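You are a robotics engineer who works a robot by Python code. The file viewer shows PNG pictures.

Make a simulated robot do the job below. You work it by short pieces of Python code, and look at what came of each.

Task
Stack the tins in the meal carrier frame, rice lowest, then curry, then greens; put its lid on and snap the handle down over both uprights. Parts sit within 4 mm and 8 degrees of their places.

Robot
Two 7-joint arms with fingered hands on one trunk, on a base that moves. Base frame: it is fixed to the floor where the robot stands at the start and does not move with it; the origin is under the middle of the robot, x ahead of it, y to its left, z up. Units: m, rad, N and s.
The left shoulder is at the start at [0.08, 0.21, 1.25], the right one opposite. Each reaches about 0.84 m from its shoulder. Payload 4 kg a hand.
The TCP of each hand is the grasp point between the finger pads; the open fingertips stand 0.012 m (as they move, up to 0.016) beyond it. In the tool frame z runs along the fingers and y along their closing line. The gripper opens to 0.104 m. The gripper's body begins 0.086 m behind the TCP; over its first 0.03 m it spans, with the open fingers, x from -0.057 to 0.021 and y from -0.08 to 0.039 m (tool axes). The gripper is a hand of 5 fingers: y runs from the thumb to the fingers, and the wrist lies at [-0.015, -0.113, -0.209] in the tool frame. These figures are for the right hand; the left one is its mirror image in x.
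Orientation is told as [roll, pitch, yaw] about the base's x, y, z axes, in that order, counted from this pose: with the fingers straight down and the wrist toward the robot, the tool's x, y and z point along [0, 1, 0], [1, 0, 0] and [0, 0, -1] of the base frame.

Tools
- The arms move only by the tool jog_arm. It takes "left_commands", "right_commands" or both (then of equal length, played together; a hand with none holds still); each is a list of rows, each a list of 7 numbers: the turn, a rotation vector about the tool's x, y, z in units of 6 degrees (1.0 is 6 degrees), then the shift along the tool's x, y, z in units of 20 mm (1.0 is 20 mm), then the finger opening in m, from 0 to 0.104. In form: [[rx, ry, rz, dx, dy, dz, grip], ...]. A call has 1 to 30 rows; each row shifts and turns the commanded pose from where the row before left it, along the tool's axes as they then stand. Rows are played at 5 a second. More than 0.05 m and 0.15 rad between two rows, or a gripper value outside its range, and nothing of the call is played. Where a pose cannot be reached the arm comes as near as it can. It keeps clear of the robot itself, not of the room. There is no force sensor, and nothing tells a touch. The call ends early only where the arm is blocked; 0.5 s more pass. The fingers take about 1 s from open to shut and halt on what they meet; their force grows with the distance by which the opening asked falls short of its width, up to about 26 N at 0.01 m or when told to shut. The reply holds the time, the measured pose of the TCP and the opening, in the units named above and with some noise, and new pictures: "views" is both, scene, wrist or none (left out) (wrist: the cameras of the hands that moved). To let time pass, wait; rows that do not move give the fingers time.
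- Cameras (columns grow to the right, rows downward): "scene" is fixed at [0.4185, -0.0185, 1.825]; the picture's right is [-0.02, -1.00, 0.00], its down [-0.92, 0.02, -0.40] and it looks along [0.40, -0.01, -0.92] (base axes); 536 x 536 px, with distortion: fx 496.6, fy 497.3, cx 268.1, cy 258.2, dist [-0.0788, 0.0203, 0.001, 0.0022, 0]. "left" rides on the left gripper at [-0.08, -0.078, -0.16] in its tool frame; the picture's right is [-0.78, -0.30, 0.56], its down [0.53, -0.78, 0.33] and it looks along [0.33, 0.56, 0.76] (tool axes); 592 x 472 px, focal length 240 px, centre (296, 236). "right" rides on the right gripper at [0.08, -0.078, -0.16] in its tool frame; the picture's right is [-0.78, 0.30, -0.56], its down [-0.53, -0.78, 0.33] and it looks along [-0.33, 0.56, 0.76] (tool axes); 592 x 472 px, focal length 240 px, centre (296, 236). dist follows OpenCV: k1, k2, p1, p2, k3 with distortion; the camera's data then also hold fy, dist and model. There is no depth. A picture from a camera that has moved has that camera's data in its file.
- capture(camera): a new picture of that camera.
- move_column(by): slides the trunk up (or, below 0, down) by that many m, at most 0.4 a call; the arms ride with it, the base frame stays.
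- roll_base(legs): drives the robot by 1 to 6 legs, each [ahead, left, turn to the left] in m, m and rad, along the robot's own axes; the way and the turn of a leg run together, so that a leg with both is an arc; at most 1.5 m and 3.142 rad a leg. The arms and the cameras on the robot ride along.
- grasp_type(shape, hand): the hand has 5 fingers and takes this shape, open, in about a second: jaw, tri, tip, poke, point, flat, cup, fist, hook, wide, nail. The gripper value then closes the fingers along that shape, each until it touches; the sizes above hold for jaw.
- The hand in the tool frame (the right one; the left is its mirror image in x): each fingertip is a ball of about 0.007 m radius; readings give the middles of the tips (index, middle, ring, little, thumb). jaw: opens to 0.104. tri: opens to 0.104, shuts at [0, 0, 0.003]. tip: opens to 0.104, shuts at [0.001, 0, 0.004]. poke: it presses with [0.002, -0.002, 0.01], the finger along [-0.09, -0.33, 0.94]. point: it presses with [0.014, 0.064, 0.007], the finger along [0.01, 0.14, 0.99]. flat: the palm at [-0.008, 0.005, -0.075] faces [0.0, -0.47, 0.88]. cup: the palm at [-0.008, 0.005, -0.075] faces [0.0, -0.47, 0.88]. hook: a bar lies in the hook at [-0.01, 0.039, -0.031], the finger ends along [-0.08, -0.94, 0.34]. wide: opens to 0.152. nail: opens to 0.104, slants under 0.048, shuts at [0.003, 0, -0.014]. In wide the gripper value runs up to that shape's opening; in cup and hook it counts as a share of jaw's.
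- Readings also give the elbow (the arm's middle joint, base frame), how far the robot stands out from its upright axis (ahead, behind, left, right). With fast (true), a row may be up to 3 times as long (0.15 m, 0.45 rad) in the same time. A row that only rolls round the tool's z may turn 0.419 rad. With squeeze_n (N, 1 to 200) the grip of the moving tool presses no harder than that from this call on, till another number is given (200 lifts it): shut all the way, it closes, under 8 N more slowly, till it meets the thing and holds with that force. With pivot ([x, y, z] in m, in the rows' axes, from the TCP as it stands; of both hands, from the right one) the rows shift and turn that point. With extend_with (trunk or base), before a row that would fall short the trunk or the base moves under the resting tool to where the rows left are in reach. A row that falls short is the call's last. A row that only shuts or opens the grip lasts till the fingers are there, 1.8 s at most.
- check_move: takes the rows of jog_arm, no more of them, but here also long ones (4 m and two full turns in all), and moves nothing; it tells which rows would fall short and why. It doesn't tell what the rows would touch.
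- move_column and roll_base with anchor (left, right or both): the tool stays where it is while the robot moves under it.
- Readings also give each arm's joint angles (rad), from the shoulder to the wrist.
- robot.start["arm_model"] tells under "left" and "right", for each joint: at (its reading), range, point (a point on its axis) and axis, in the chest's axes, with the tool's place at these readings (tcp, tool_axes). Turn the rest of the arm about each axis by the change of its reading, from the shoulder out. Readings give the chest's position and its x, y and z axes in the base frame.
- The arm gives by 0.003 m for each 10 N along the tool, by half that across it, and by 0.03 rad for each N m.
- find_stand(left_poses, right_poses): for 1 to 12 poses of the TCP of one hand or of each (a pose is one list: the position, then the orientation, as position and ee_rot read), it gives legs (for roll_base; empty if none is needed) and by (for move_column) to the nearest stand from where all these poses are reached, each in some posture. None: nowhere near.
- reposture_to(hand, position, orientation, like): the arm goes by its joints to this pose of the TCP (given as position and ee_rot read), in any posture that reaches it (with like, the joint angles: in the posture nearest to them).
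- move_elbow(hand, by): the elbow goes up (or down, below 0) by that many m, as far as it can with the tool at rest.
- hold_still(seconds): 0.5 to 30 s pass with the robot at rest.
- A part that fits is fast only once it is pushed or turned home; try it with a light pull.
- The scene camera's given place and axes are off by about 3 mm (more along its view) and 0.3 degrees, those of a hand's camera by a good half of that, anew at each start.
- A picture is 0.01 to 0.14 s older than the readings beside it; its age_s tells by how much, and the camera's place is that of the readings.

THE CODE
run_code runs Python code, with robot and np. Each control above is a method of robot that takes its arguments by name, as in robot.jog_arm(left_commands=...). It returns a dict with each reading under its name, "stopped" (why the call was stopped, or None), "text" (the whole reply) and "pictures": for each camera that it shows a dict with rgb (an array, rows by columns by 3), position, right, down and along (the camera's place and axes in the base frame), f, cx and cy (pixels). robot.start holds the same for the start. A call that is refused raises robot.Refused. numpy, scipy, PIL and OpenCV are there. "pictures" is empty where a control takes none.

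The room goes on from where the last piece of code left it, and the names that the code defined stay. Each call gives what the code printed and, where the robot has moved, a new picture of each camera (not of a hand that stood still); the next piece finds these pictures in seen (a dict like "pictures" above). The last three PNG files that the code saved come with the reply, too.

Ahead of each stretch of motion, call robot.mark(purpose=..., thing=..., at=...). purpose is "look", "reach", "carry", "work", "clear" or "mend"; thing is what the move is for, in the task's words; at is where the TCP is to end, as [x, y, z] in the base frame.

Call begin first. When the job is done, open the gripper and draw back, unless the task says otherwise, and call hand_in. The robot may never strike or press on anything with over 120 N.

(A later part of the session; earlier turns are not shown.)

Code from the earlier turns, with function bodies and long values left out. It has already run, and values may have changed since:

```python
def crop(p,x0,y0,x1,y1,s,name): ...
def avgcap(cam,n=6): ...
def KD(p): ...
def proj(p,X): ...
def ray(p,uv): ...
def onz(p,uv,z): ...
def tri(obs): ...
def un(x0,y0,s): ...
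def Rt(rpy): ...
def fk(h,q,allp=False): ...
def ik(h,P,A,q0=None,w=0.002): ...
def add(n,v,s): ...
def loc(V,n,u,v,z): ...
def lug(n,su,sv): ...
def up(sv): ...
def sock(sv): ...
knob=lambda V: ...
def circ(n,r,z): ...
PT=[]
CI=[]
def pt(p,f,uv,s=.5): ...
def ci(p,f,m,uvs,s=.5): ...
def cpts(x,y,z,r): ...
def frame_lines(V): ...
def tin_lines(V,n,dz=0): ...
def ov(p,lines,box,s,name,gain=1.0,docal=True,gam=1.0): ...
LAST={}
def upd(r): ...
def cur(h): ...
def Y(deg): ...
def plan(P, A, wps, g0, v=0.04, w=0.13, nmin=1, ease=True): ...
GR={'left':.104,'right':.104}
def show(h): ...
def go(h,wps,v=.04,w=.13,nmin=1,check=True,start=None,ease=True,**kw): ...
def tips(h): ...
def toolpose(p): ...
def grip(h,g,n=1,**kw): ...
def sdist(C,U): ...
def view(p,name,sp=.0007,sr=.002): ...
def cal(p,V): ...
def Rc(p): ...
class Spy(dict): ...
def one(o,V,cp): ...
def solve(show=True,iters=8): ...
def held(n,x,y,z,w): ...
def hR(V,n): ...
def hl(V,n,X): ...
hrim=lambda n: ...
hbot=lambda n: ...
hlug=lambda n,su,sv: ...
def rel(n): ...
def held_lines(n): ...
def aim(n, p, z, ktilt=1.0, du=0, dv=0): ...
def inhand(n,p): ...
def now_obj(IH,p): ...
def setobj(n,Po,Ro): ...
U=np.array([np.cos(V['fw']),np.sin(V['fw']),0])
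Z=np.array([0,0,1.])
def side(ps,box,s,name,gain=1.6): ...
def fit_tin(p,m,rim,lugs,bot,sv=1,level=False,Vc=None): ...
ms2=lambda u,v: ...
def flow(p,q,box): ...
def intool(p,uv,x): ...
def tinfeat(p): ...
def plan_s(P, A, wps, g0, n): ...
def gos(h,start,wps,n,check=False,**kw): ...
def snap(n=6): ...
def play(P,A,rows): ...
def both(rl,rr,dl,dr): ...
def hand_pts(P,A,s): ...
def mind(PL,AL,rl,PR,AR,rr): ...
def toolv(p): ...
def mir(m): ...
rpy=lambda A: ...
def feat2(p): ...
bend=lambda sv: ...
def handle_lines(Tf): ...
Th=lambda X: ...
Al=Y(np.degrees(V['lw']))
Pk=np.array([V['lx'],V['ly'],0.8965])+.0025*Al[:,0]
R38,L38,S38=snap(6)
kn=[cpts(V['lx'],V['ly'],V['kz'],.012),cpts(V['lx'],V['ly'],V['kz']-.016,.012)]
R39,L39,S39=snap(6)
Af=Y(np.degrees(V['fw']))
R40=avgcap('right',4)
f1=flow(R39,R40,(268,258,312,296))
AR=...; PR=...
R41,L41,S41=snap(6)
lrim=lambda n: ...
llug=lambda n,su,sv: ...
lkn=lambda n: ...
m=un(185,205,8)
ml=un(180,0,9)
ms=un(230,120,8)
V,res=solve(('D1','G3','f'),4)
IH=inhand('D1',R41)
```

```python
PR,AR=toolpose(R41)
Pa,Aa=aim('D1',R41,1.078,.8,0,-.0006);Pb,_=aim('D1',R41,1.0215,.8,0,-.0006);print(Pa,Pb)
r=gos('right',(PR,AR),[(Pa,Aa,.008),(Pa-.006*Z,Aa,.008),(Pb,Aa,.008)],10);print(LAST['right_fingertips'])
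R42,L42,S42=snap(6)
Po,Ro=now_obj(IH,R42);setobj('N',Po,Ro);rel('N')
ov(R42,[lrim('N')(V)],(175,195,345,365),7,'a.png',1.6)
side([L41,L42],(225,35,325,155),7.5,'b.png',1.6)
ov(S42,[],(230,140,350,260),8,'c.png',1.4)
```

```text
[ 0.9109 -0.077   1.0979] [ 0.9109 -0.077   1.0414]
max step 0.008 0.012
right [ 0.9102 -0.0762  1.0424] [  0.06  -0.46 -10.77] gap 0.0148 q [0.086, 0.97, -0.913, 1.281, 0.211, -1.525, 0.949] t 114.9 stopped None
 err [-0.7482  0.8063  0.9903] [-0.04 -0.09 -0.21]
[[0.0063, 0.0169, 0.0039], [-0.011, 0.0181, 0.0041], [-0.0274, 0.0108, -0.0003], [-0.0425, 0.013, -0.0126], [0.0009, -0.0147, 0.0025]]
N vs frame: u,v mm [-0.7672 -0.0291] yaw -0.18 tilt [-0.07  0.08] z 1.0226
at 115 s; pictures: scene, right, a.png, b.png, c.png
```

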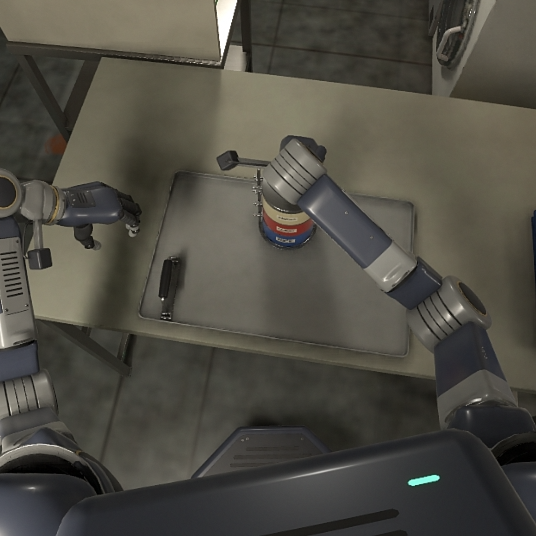

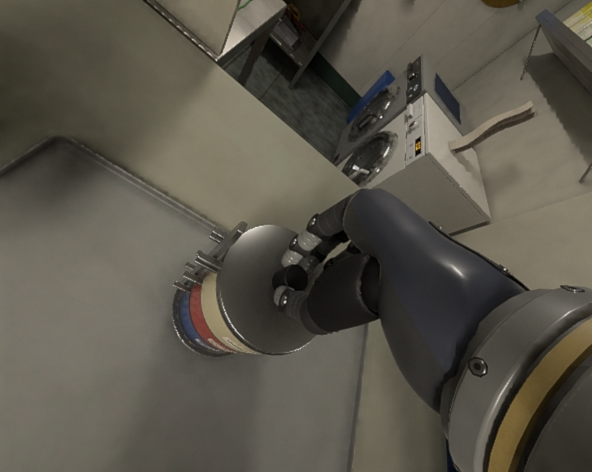

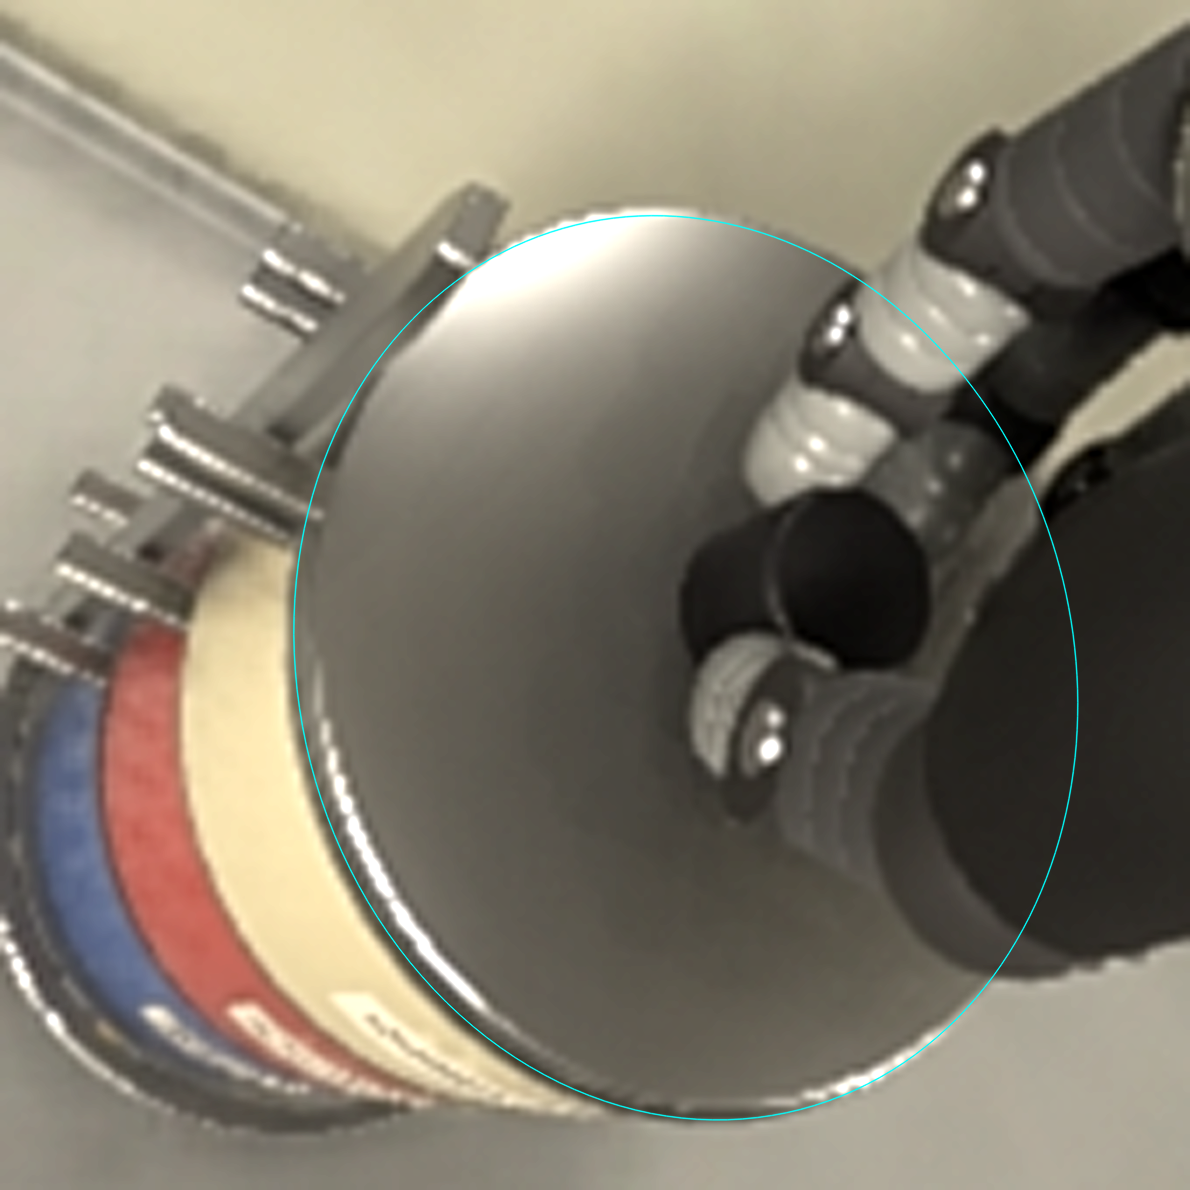

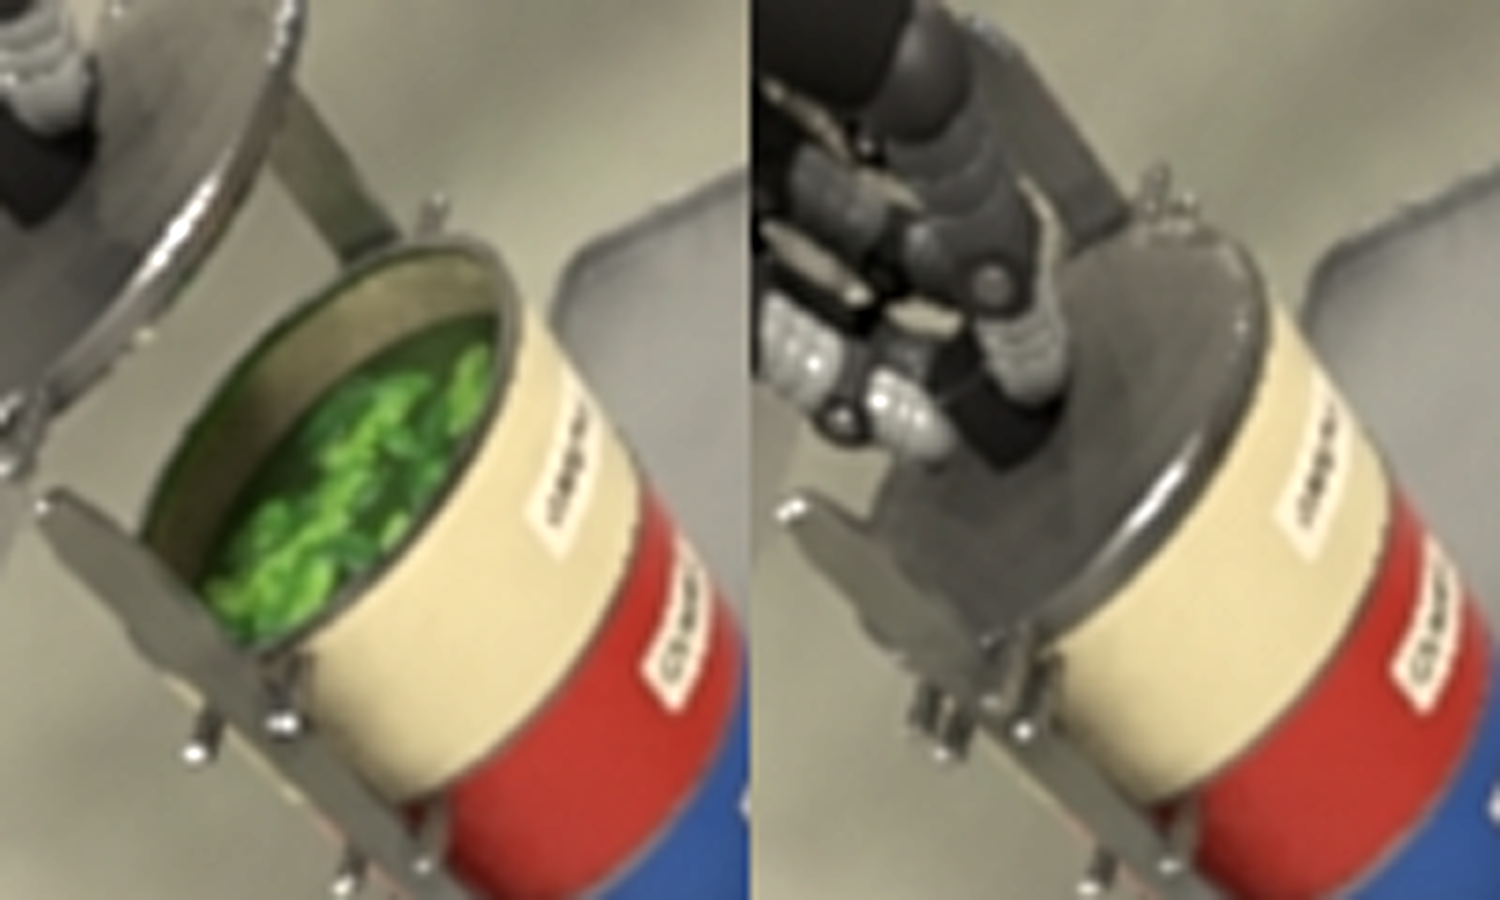

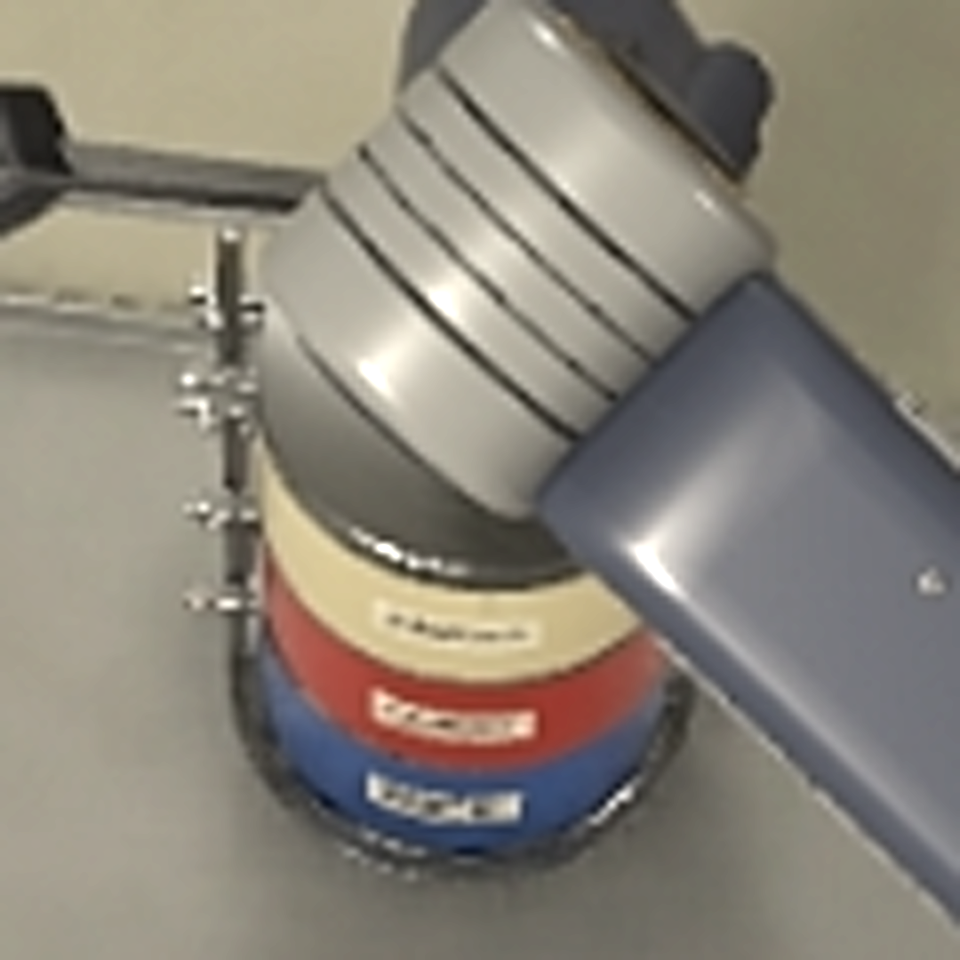

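```python
PR,AR=toolpose(R42)
robot.mark(purpose="work",thing="lid",at=[float(x) for x in PR-.004*Z])
r=gos('right',(PR,AR),[(PR-.006*Z,AR,.008)],3);print(LAST['right_fingertips'])
R43,L43,S43=snap(6);print(toolpose(R43)[0]-PR)
side([L42,L43],(225,35,325,155),7.5,'b.png',1.6);side([R42,R43],(185,205,325,365),5.5,'a.png',1.6)
print(flow(L42,L43,(262,72,298,122)))
```

```text
max step 0.0039 0.0
right [ 0.9095 -0.0758  1.0399] [  0.11  -0.74 -10.77] gap 0.0166 q [0.086, 0.967, -0.915, 1.274, 0.206, -1.515, 0.949] t 115.8 stopped None
 err [-0.7909  0.4821  3.3936] [ 0.03 -0.36 -0.03]
[[0.0069, 0.0157, 0.0039], [-0.0117, 0.0164, 0.0038], [-0.0274, 0.0108, -0.0003], [-0.0425, 0.013, -0.0126], [0.0017, -0.014, 0.0033]]
[-0.001  -0.0005 -0.0023]
(array([-0.21,  0.27], dtype=float32), 0.986)
at 116 s; pictures: scene, b.png, a.png
```

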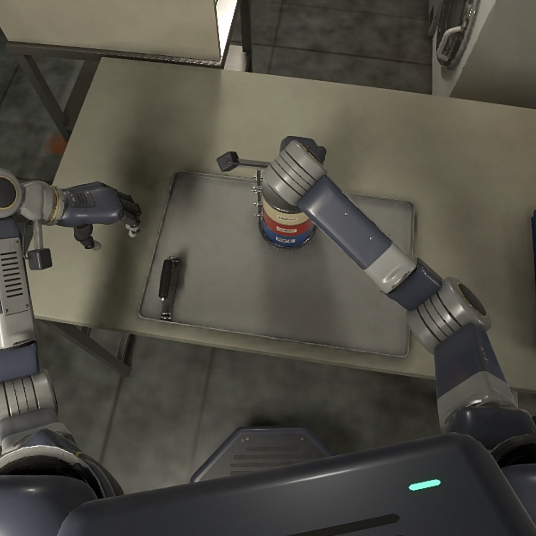

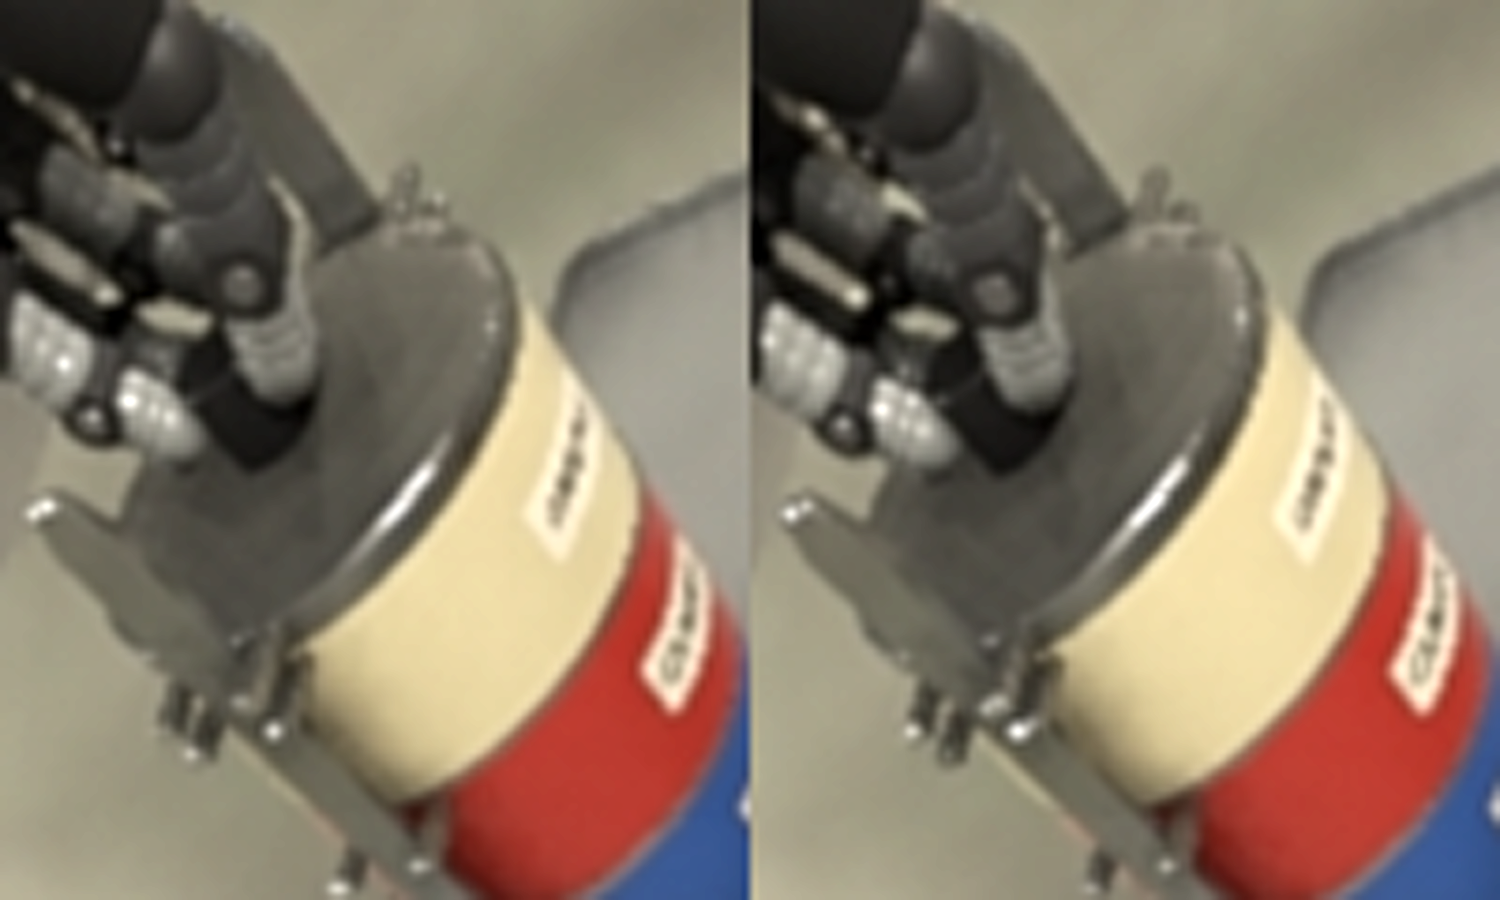

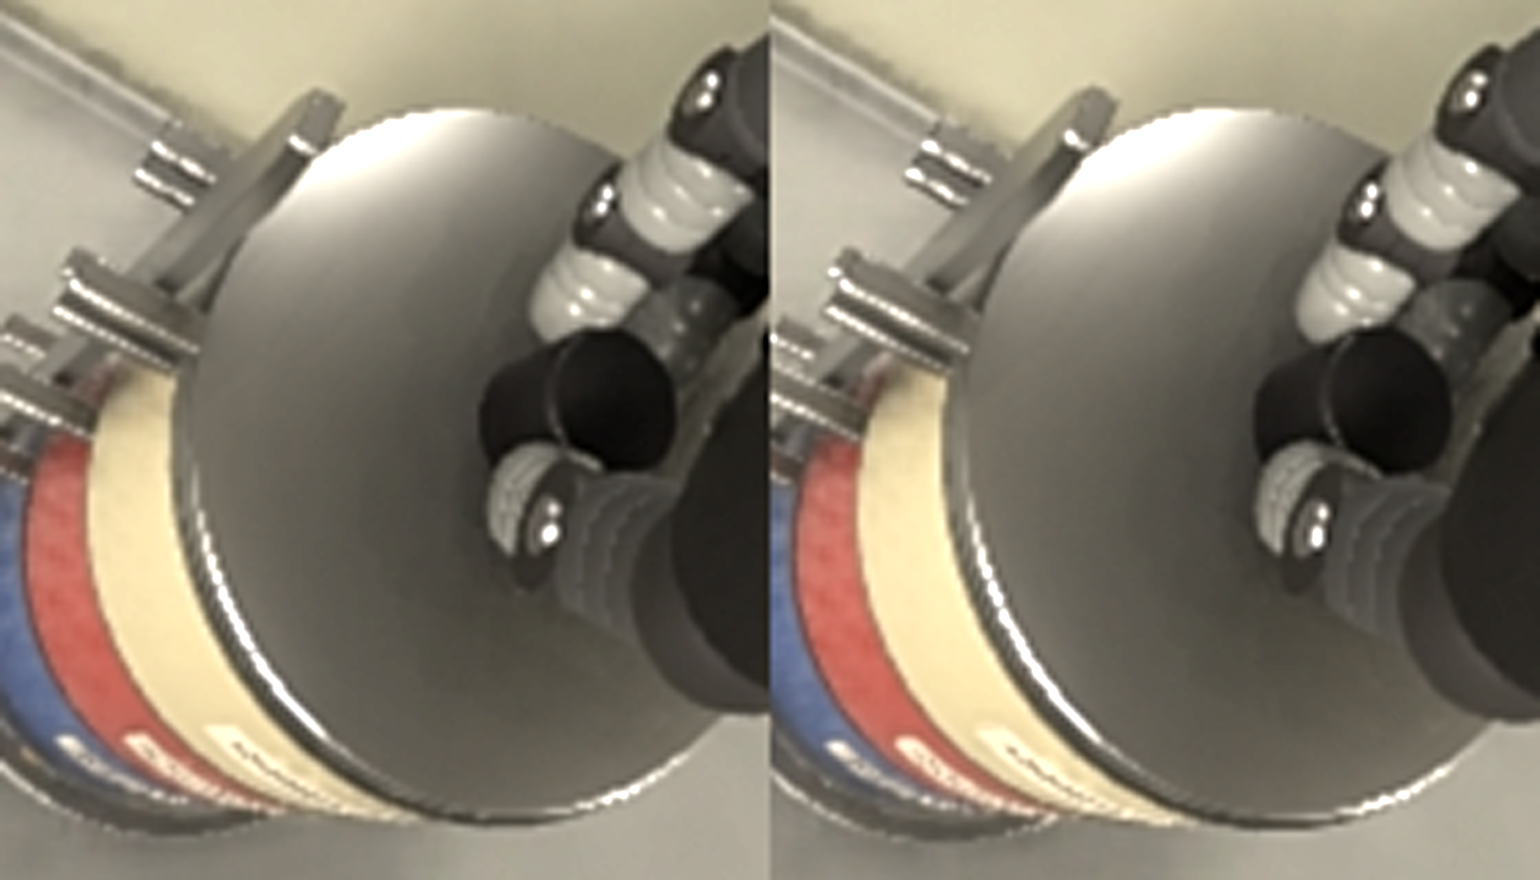

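```python
robot.mark(purpose="clear",thing="lid",at=[0.80,-0.25,1.04])
r=grip('right',.042,2,squeeze_n=200)
R44,L44,S44=snap(4)
PR,AR=toolpose(R44);PL,AL_=toolpose(L44)
Ahd=Y(np.degrees(V['hw'])-180);Pg=np.array([V['hx'],V['hy'],V['bz']+.003])-.003*Ahd[:,0]
Ppark=np.array([0.80,-0.25,1.04])
rr_=plan_s(PR,AR,[(PR+.03*Z,AR,.045),(np.r_[(PR-.01*U)[:2],1.098],Y(-6),.05),(np.array([.835,-.15,1.10]),Y(20),.05),(Ppark,Y(45),.05)],GR['right'],15)
rl_=plan_s(PL,AL_,[(Pg+[.004,.015,.08],Y(-88),.05),(Pg+.035*Z,Ahd,.048)],GR['left'],10)
rl2,rr2=both(rl_,rr_,5,0);print(mind(PL,AL_,rl2,PR,AR,rr2))
for x in(rl2,rr2): x=np.array(x);print(np.linalg.norm(x[:,3:6],axis=1).max()*.02,np.linalg.norm(x[:,:3],axis=1).max()*np.radians(6))
t=robot.check_move(left_commands=rl2,right_commands=rr2)['text'];print(t)
if 'every row is in reach' in t:
    robot.mark(purpose="reach",thing="handle",at=[float(x) for x in Pg])
    r=upd(robot.jog_arm(left_commands=rl2,right_commands=rr2));GR['left']=.048;GR['right']=.05;show('left');show('right')
    R45,L45,S45=snap(6)
    ov(L45,handle_lines(Th)+tips('left'),(250,220,410,360),8,'a.png',1.9)
    ov(R45,frame_lines(V),(250,30,410,230),7,'b.png',1.5)
    ov(S45,[],(230,150,350,260),9,'c.png',1.4)
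```

```text
right [ 0.9086 -0.0764  1.0347] [ -0.11  -0.34 -10.89] gap 0.0431 q [0.087, 0.956, -0.918, 1.274, 0.204, -1.513, 0.951] t 117.4 stopped None
[[0.006, 0.0291, 0.0041], [-0.0115, 0.0278, 0.0034], [-0.0274, 0.0279, -0.001], [-0.0435, 0.0313, -0.0124], [0.0, -0.0287, 0.0035]]
[0.213 0.22  0.233 0.252 0.265 0.285 0.305 0.324 0.328 0.332 0.336 0.342 0.349 0.354 0.355]
0.019082950007178284 0.07638111678198173
0.02620960153277783 0.1049446768563766
every row is in reach
left fingertips at the last pose, as now bent (base frame): [[0.757, 0.133, 0.957], [0.774, 0.132, 0.957], [0.79, 0.129, 0.961], [0.806, 0.126, 0.973], [0.769, 0.197, 0.958]]
right fingertips at the last pose, as now bent (base frame): [[0.816, -0.225, 1.034], [0.828, -0.239, 1.034], [0.839, -0.25, 1.038], [0.852, -0.259, 1.05], [0.779, -0.271, 1.034]]
left [0.7658 0.1649 0.9618] [ -0.17  -0.17 -95.11] gap 0.0487 q [0.735, 0.7, -0.787, 1.312, 1.155, -1.787, -1.447] t 121.5 stopped None
right [ 0.7977 -0.251   1.0369] [ 0.06 -0.46 45.21] gap 0.0486 q [0.892, 0.71, -0.894, 1.689, 0.967, -1.52, -0.501] t 121.5 stopped None
at 122 s; pictures: scene, right, left, a.png, b.png, c.png
```

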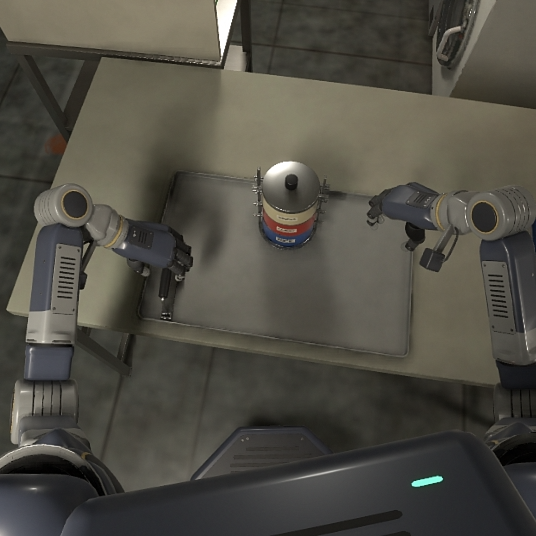

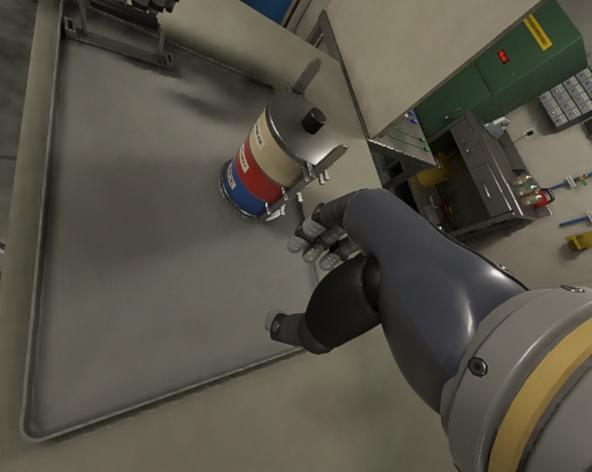

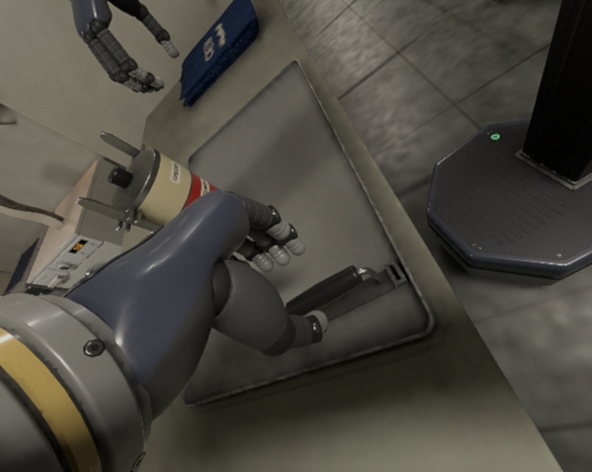

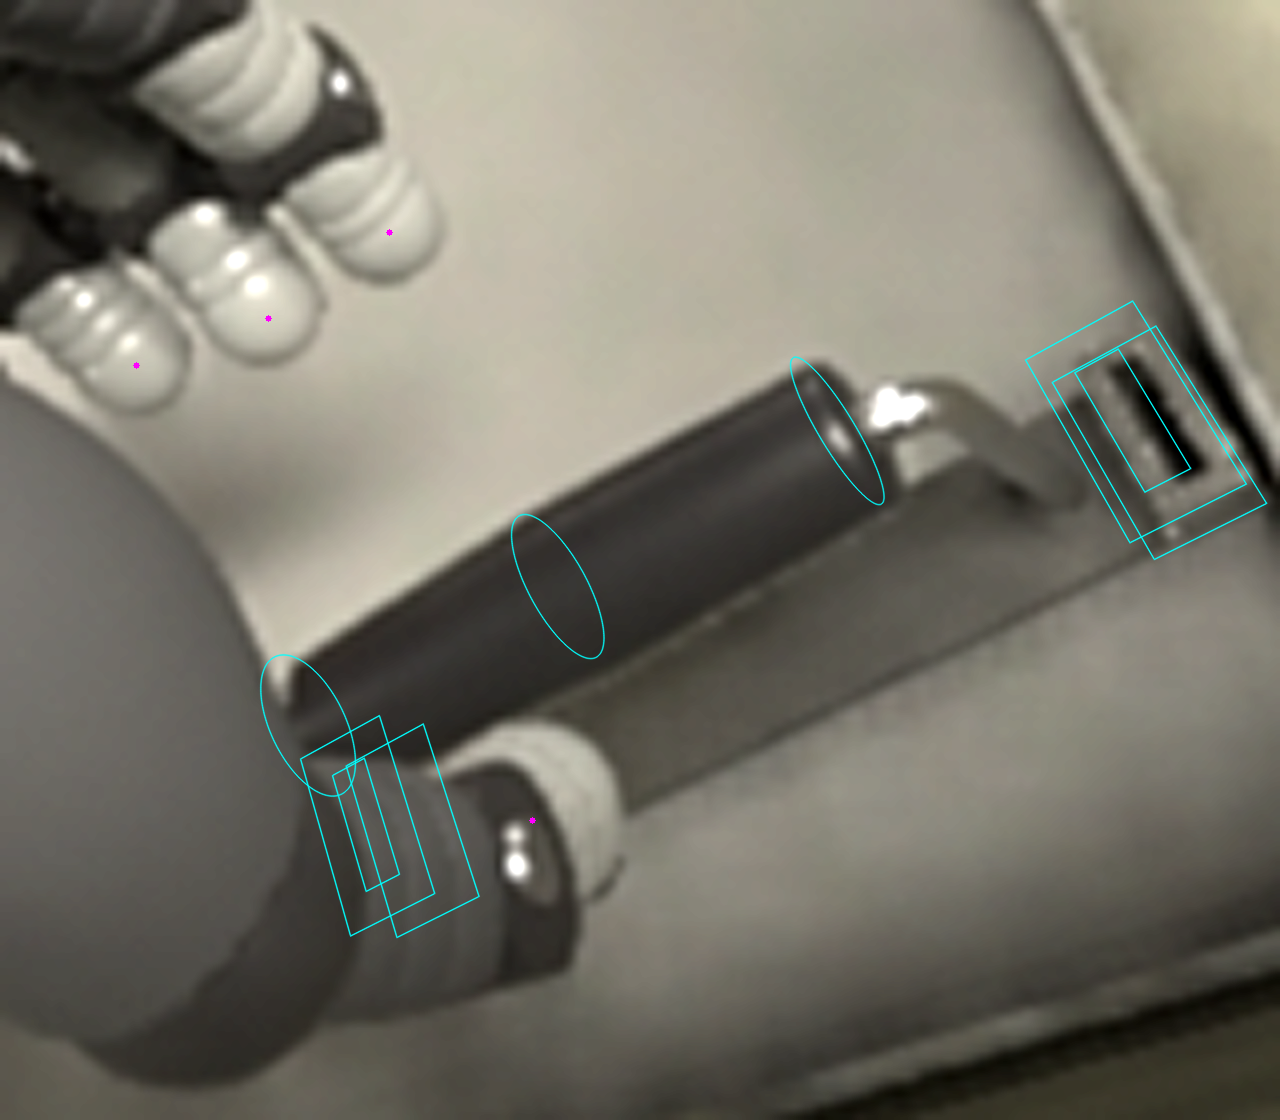

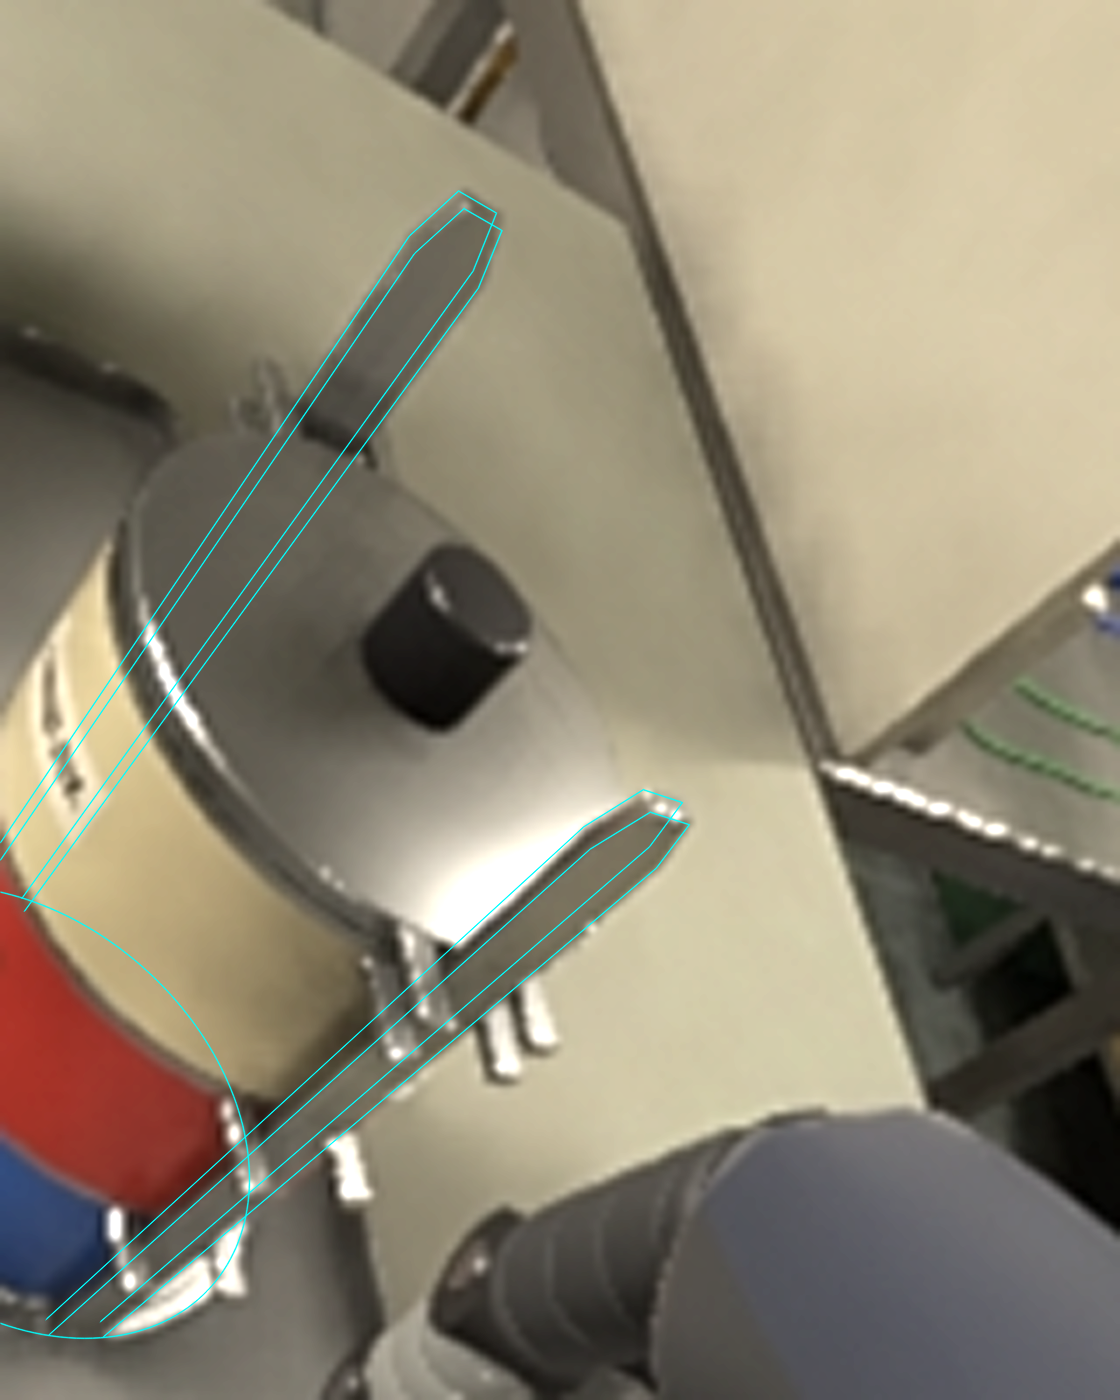

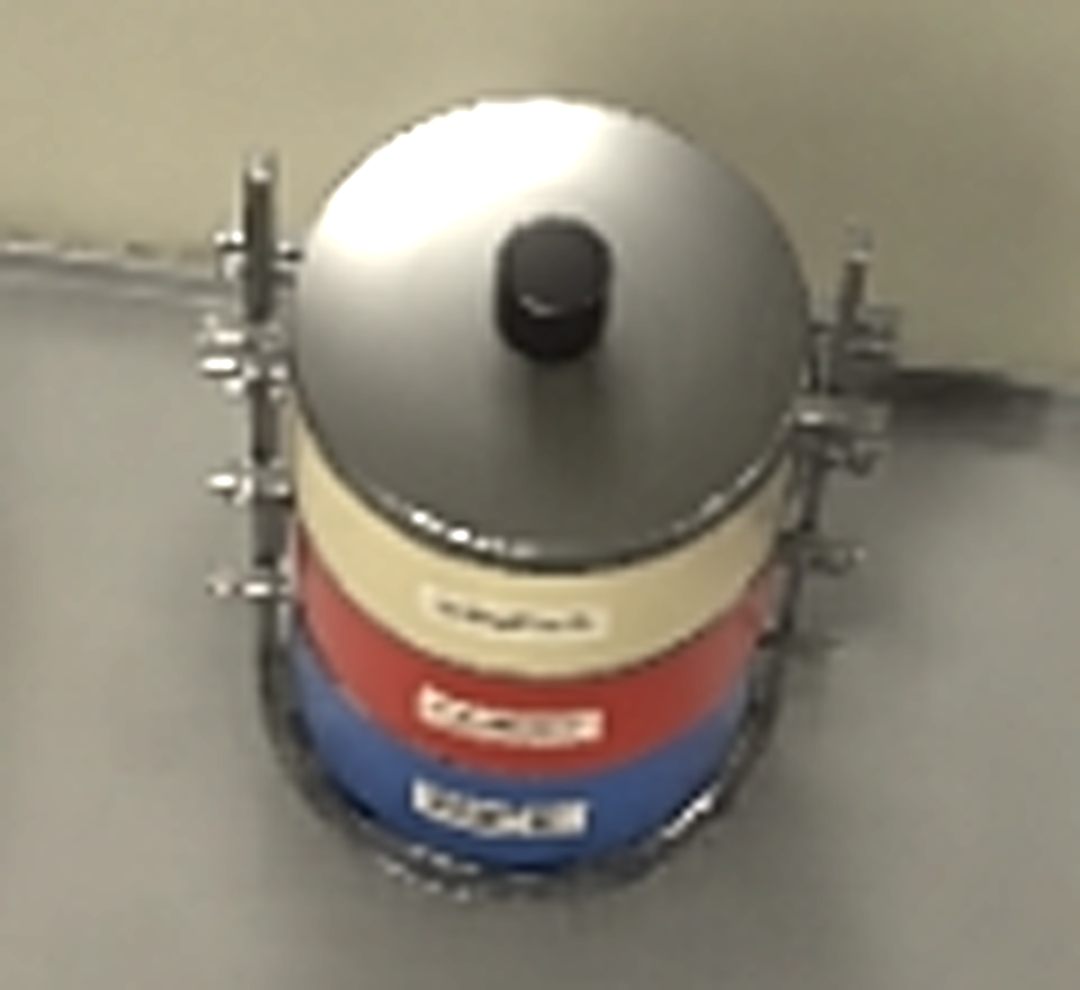

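```python
import inspect
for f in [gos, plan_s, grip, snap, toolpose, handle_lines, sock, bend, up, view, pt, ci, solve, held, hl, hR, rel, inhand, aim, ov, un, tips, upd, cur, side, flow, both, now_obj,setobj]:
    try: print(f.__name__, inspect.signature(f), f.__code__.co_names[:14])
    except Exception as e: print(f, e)
from PIL import Image
Image.fromarray(np.clip(L45['rgb'],0,255).astype(np.uint8)).resize((1184,944),Image.LANCZOS).save('a.png')
Image.fromarray(np.clip(R45['rgb'],0,255).astype(np.uint8)).resize((1184,944),Image.LANCZOS).save('b.png')
Image.fromarray(np.clip(S45['rgb'],0,255).astype(np.uint8)).resize((1072,1072),Image.LANCZOS).save('c.png')
```

```text
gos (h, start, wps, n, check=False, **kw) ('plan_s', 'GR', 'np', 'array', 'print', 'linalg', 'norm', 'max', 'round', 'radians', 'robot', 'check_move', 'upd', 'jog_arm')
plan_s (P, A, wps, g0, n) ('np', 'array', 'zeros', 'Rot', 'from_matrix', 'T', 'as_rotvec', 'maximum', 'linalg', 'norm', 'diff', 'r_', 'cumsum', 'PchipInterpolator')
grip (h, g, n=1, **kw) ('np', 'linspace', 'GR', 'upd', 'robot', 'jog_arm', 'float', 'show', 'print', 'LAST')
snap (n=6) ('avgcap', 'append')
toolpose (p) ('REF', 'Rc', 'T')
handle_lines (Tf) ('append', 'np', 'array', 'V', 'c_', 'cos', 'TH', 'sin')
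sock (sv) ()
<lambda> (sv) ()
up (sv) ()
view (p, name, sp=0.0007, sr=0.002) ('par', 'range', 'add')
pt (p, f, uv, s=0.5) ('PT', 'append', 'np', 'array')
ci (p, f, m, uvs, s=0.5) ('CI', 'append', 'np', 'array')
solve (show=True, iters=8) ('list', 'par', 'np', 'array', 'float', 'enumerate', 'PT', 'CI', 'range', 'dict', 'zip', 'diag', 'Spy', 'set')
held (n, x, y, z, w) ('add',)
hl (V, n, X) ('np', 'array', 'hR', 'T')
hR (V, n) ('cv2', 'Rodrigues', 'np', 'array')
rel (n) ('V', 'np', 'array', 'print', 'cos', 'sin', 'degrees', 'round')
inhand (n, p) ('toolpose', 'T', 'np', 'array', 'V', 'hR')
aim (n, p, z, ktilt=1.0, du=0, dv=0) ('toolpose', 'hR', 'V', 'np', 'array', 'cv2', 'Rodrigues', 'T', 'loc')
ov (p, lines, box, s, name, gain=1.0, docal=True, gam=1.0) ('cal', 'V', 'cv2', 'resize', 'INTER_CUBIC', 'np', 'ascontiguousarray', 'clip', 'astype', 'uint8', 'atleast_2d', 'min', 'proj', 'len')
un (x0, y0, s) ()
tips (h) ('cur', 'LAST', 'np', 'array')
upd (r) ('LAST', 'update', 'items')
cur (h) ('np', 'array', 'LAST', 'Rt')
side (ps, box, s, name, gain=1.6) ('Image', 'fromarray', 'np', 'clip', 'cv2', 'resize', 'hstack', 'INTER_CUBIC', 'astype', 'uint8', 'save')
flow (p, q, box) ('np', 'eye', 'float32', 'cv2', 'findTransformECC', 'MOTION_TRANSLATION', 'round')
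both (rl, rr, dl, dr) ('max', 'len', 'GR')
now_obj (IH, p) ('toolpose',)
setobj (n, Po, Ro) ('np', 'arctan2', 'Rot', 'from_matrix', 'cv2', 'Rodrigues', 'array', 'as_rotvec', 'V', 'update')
at 122 s; pictures: a.png, b.png, c.png
```

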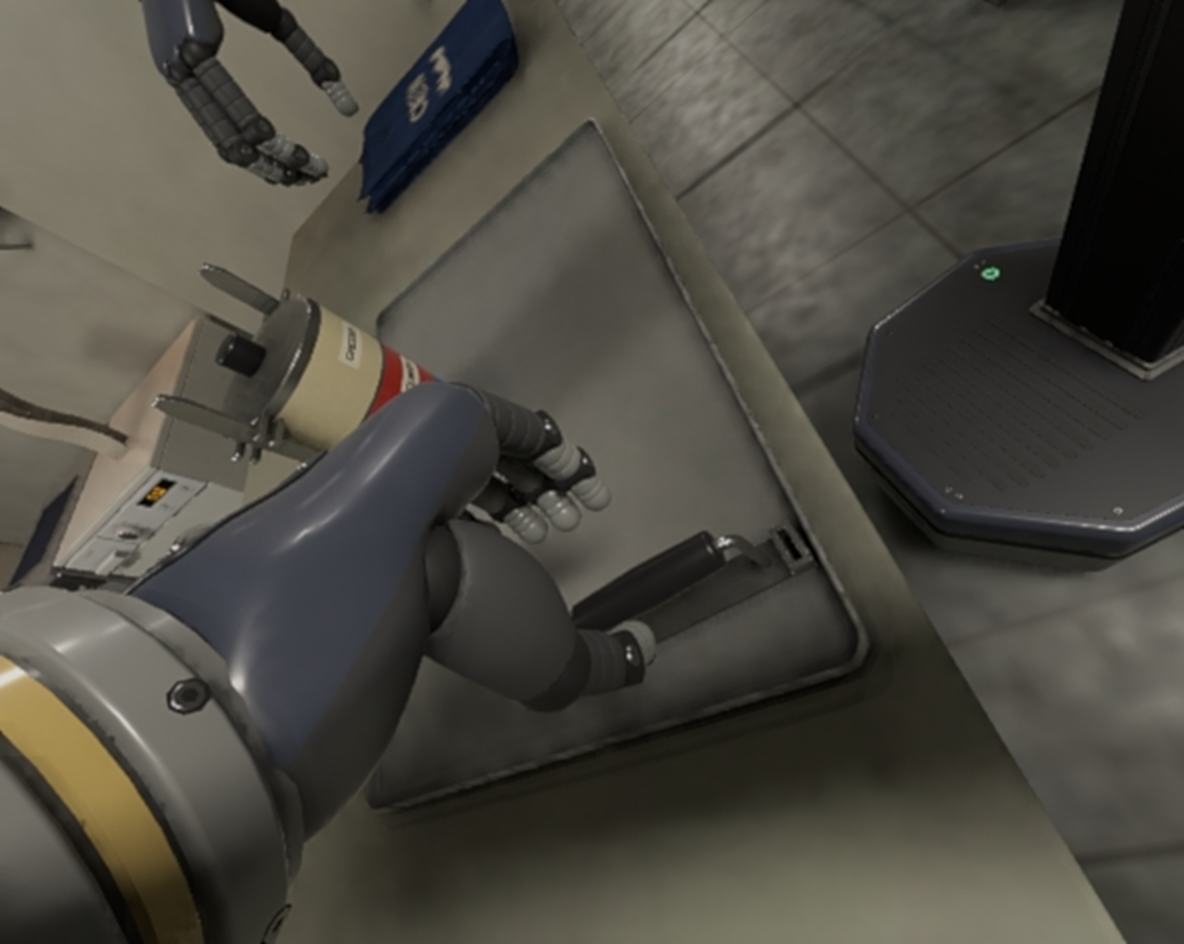

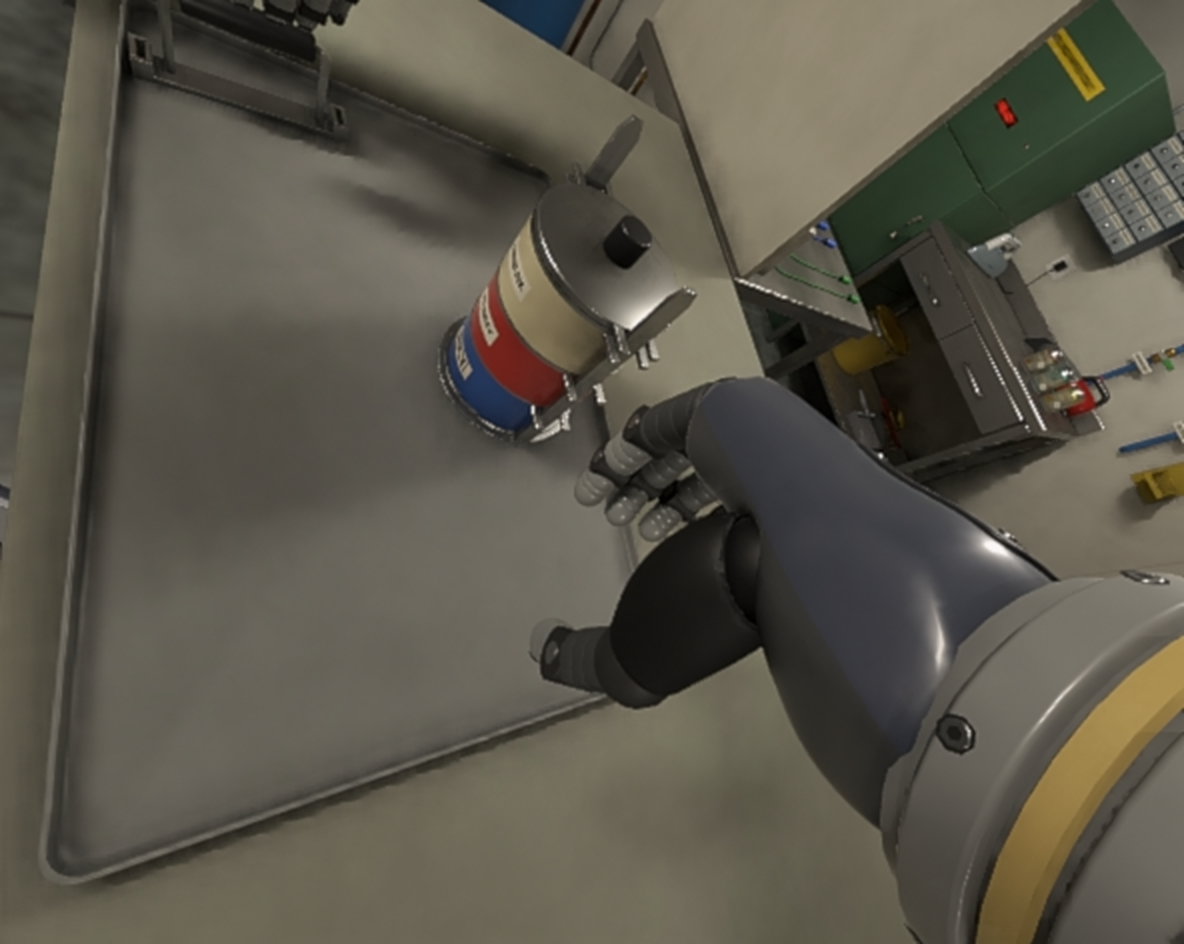

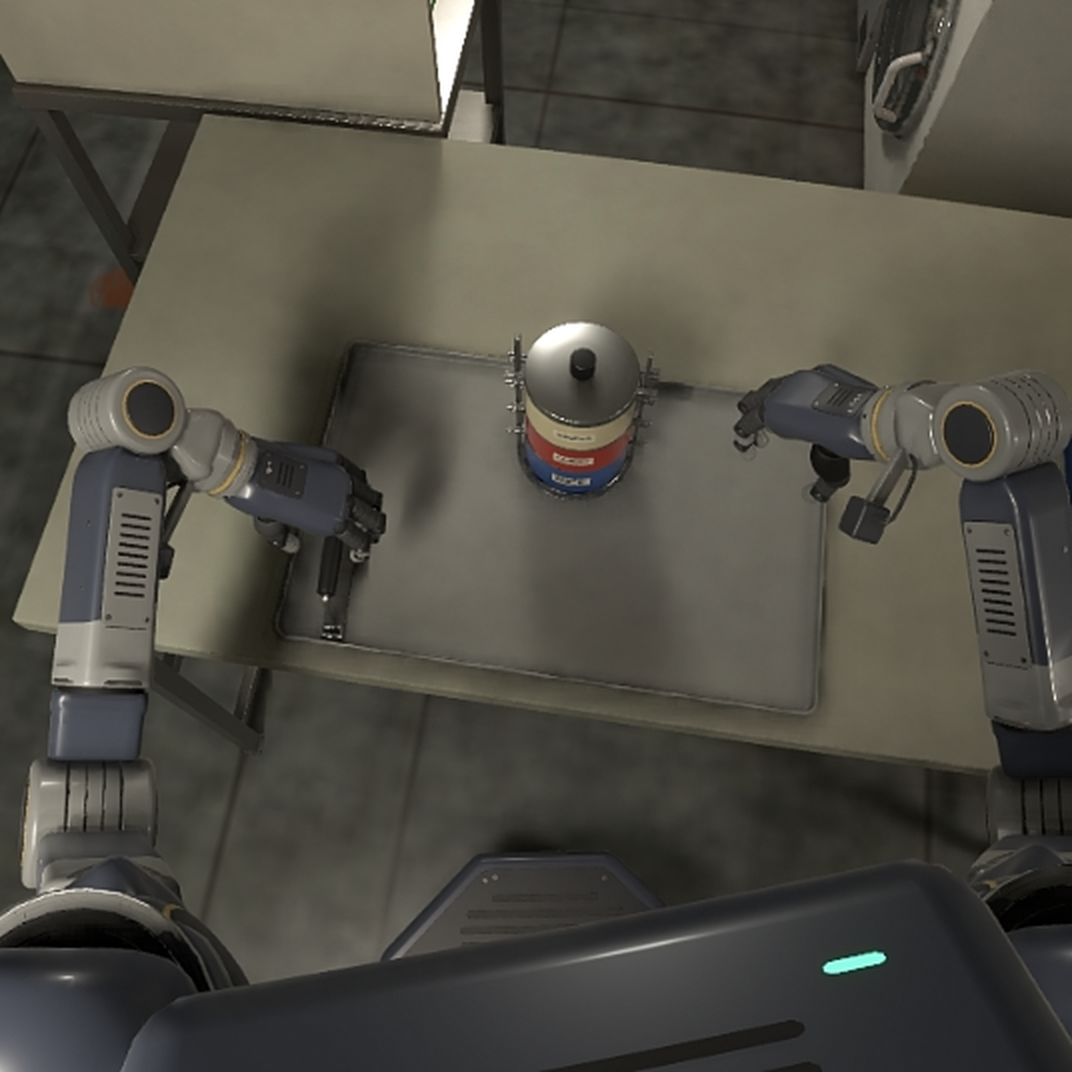

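```python
ov(R45,handle_lines(Th),(50,0,190,85),9,'a.png',2.0)
ov(L45,handle_lines(Th),(270,230,420,340),8,'b.png',2.0)
side([R45],(50,0,190,85),9,'c.png',2.2)
print(tips('left')); print(toolpose(L45)); print(Pg)
print([k for k in LAST.keys()])
```

```text
[array([0.7566, 0.1347, 0.958 ]), array([0.7744, 0.1335, 0.9575]), array([0.79  , 0.1305, 0.9618]), array([0.8062, 0.1279, 0.974 ]), array([0.769 , 0.1969, 0.9585])]
(array([0.7655, 0.1649, 0.9621]), array([[ 0.996 , -0.089 , -0.005 ],
       [-0.089 , -0.996 , -0.0028],
       [-0.0047,  0.0032, -1.    ]]))
[0.7668 0.1654 0.9276]
['stopped', 'text', 'clock', 'left_position', 'left_ee_rot', 'left_finger_gap', 'left_shape', 'left_fingertips', 'left_joint angles', 'left_elbow', 'right_position', 'right_ee_rot', 'right_finger_gap', 'right_shape', 'right_fingertips', 'right_joint angles', 'right_elbow', 'trunk travel left (down, up)', 'robot x, y, heading', 'stands out', 'chest position', 'chest axes', "right joints allow a turn about the tool's z of", "left joints allow a turn about the tool's z of"]
at 122 s; pictures: a.png, b.png, c.png
```

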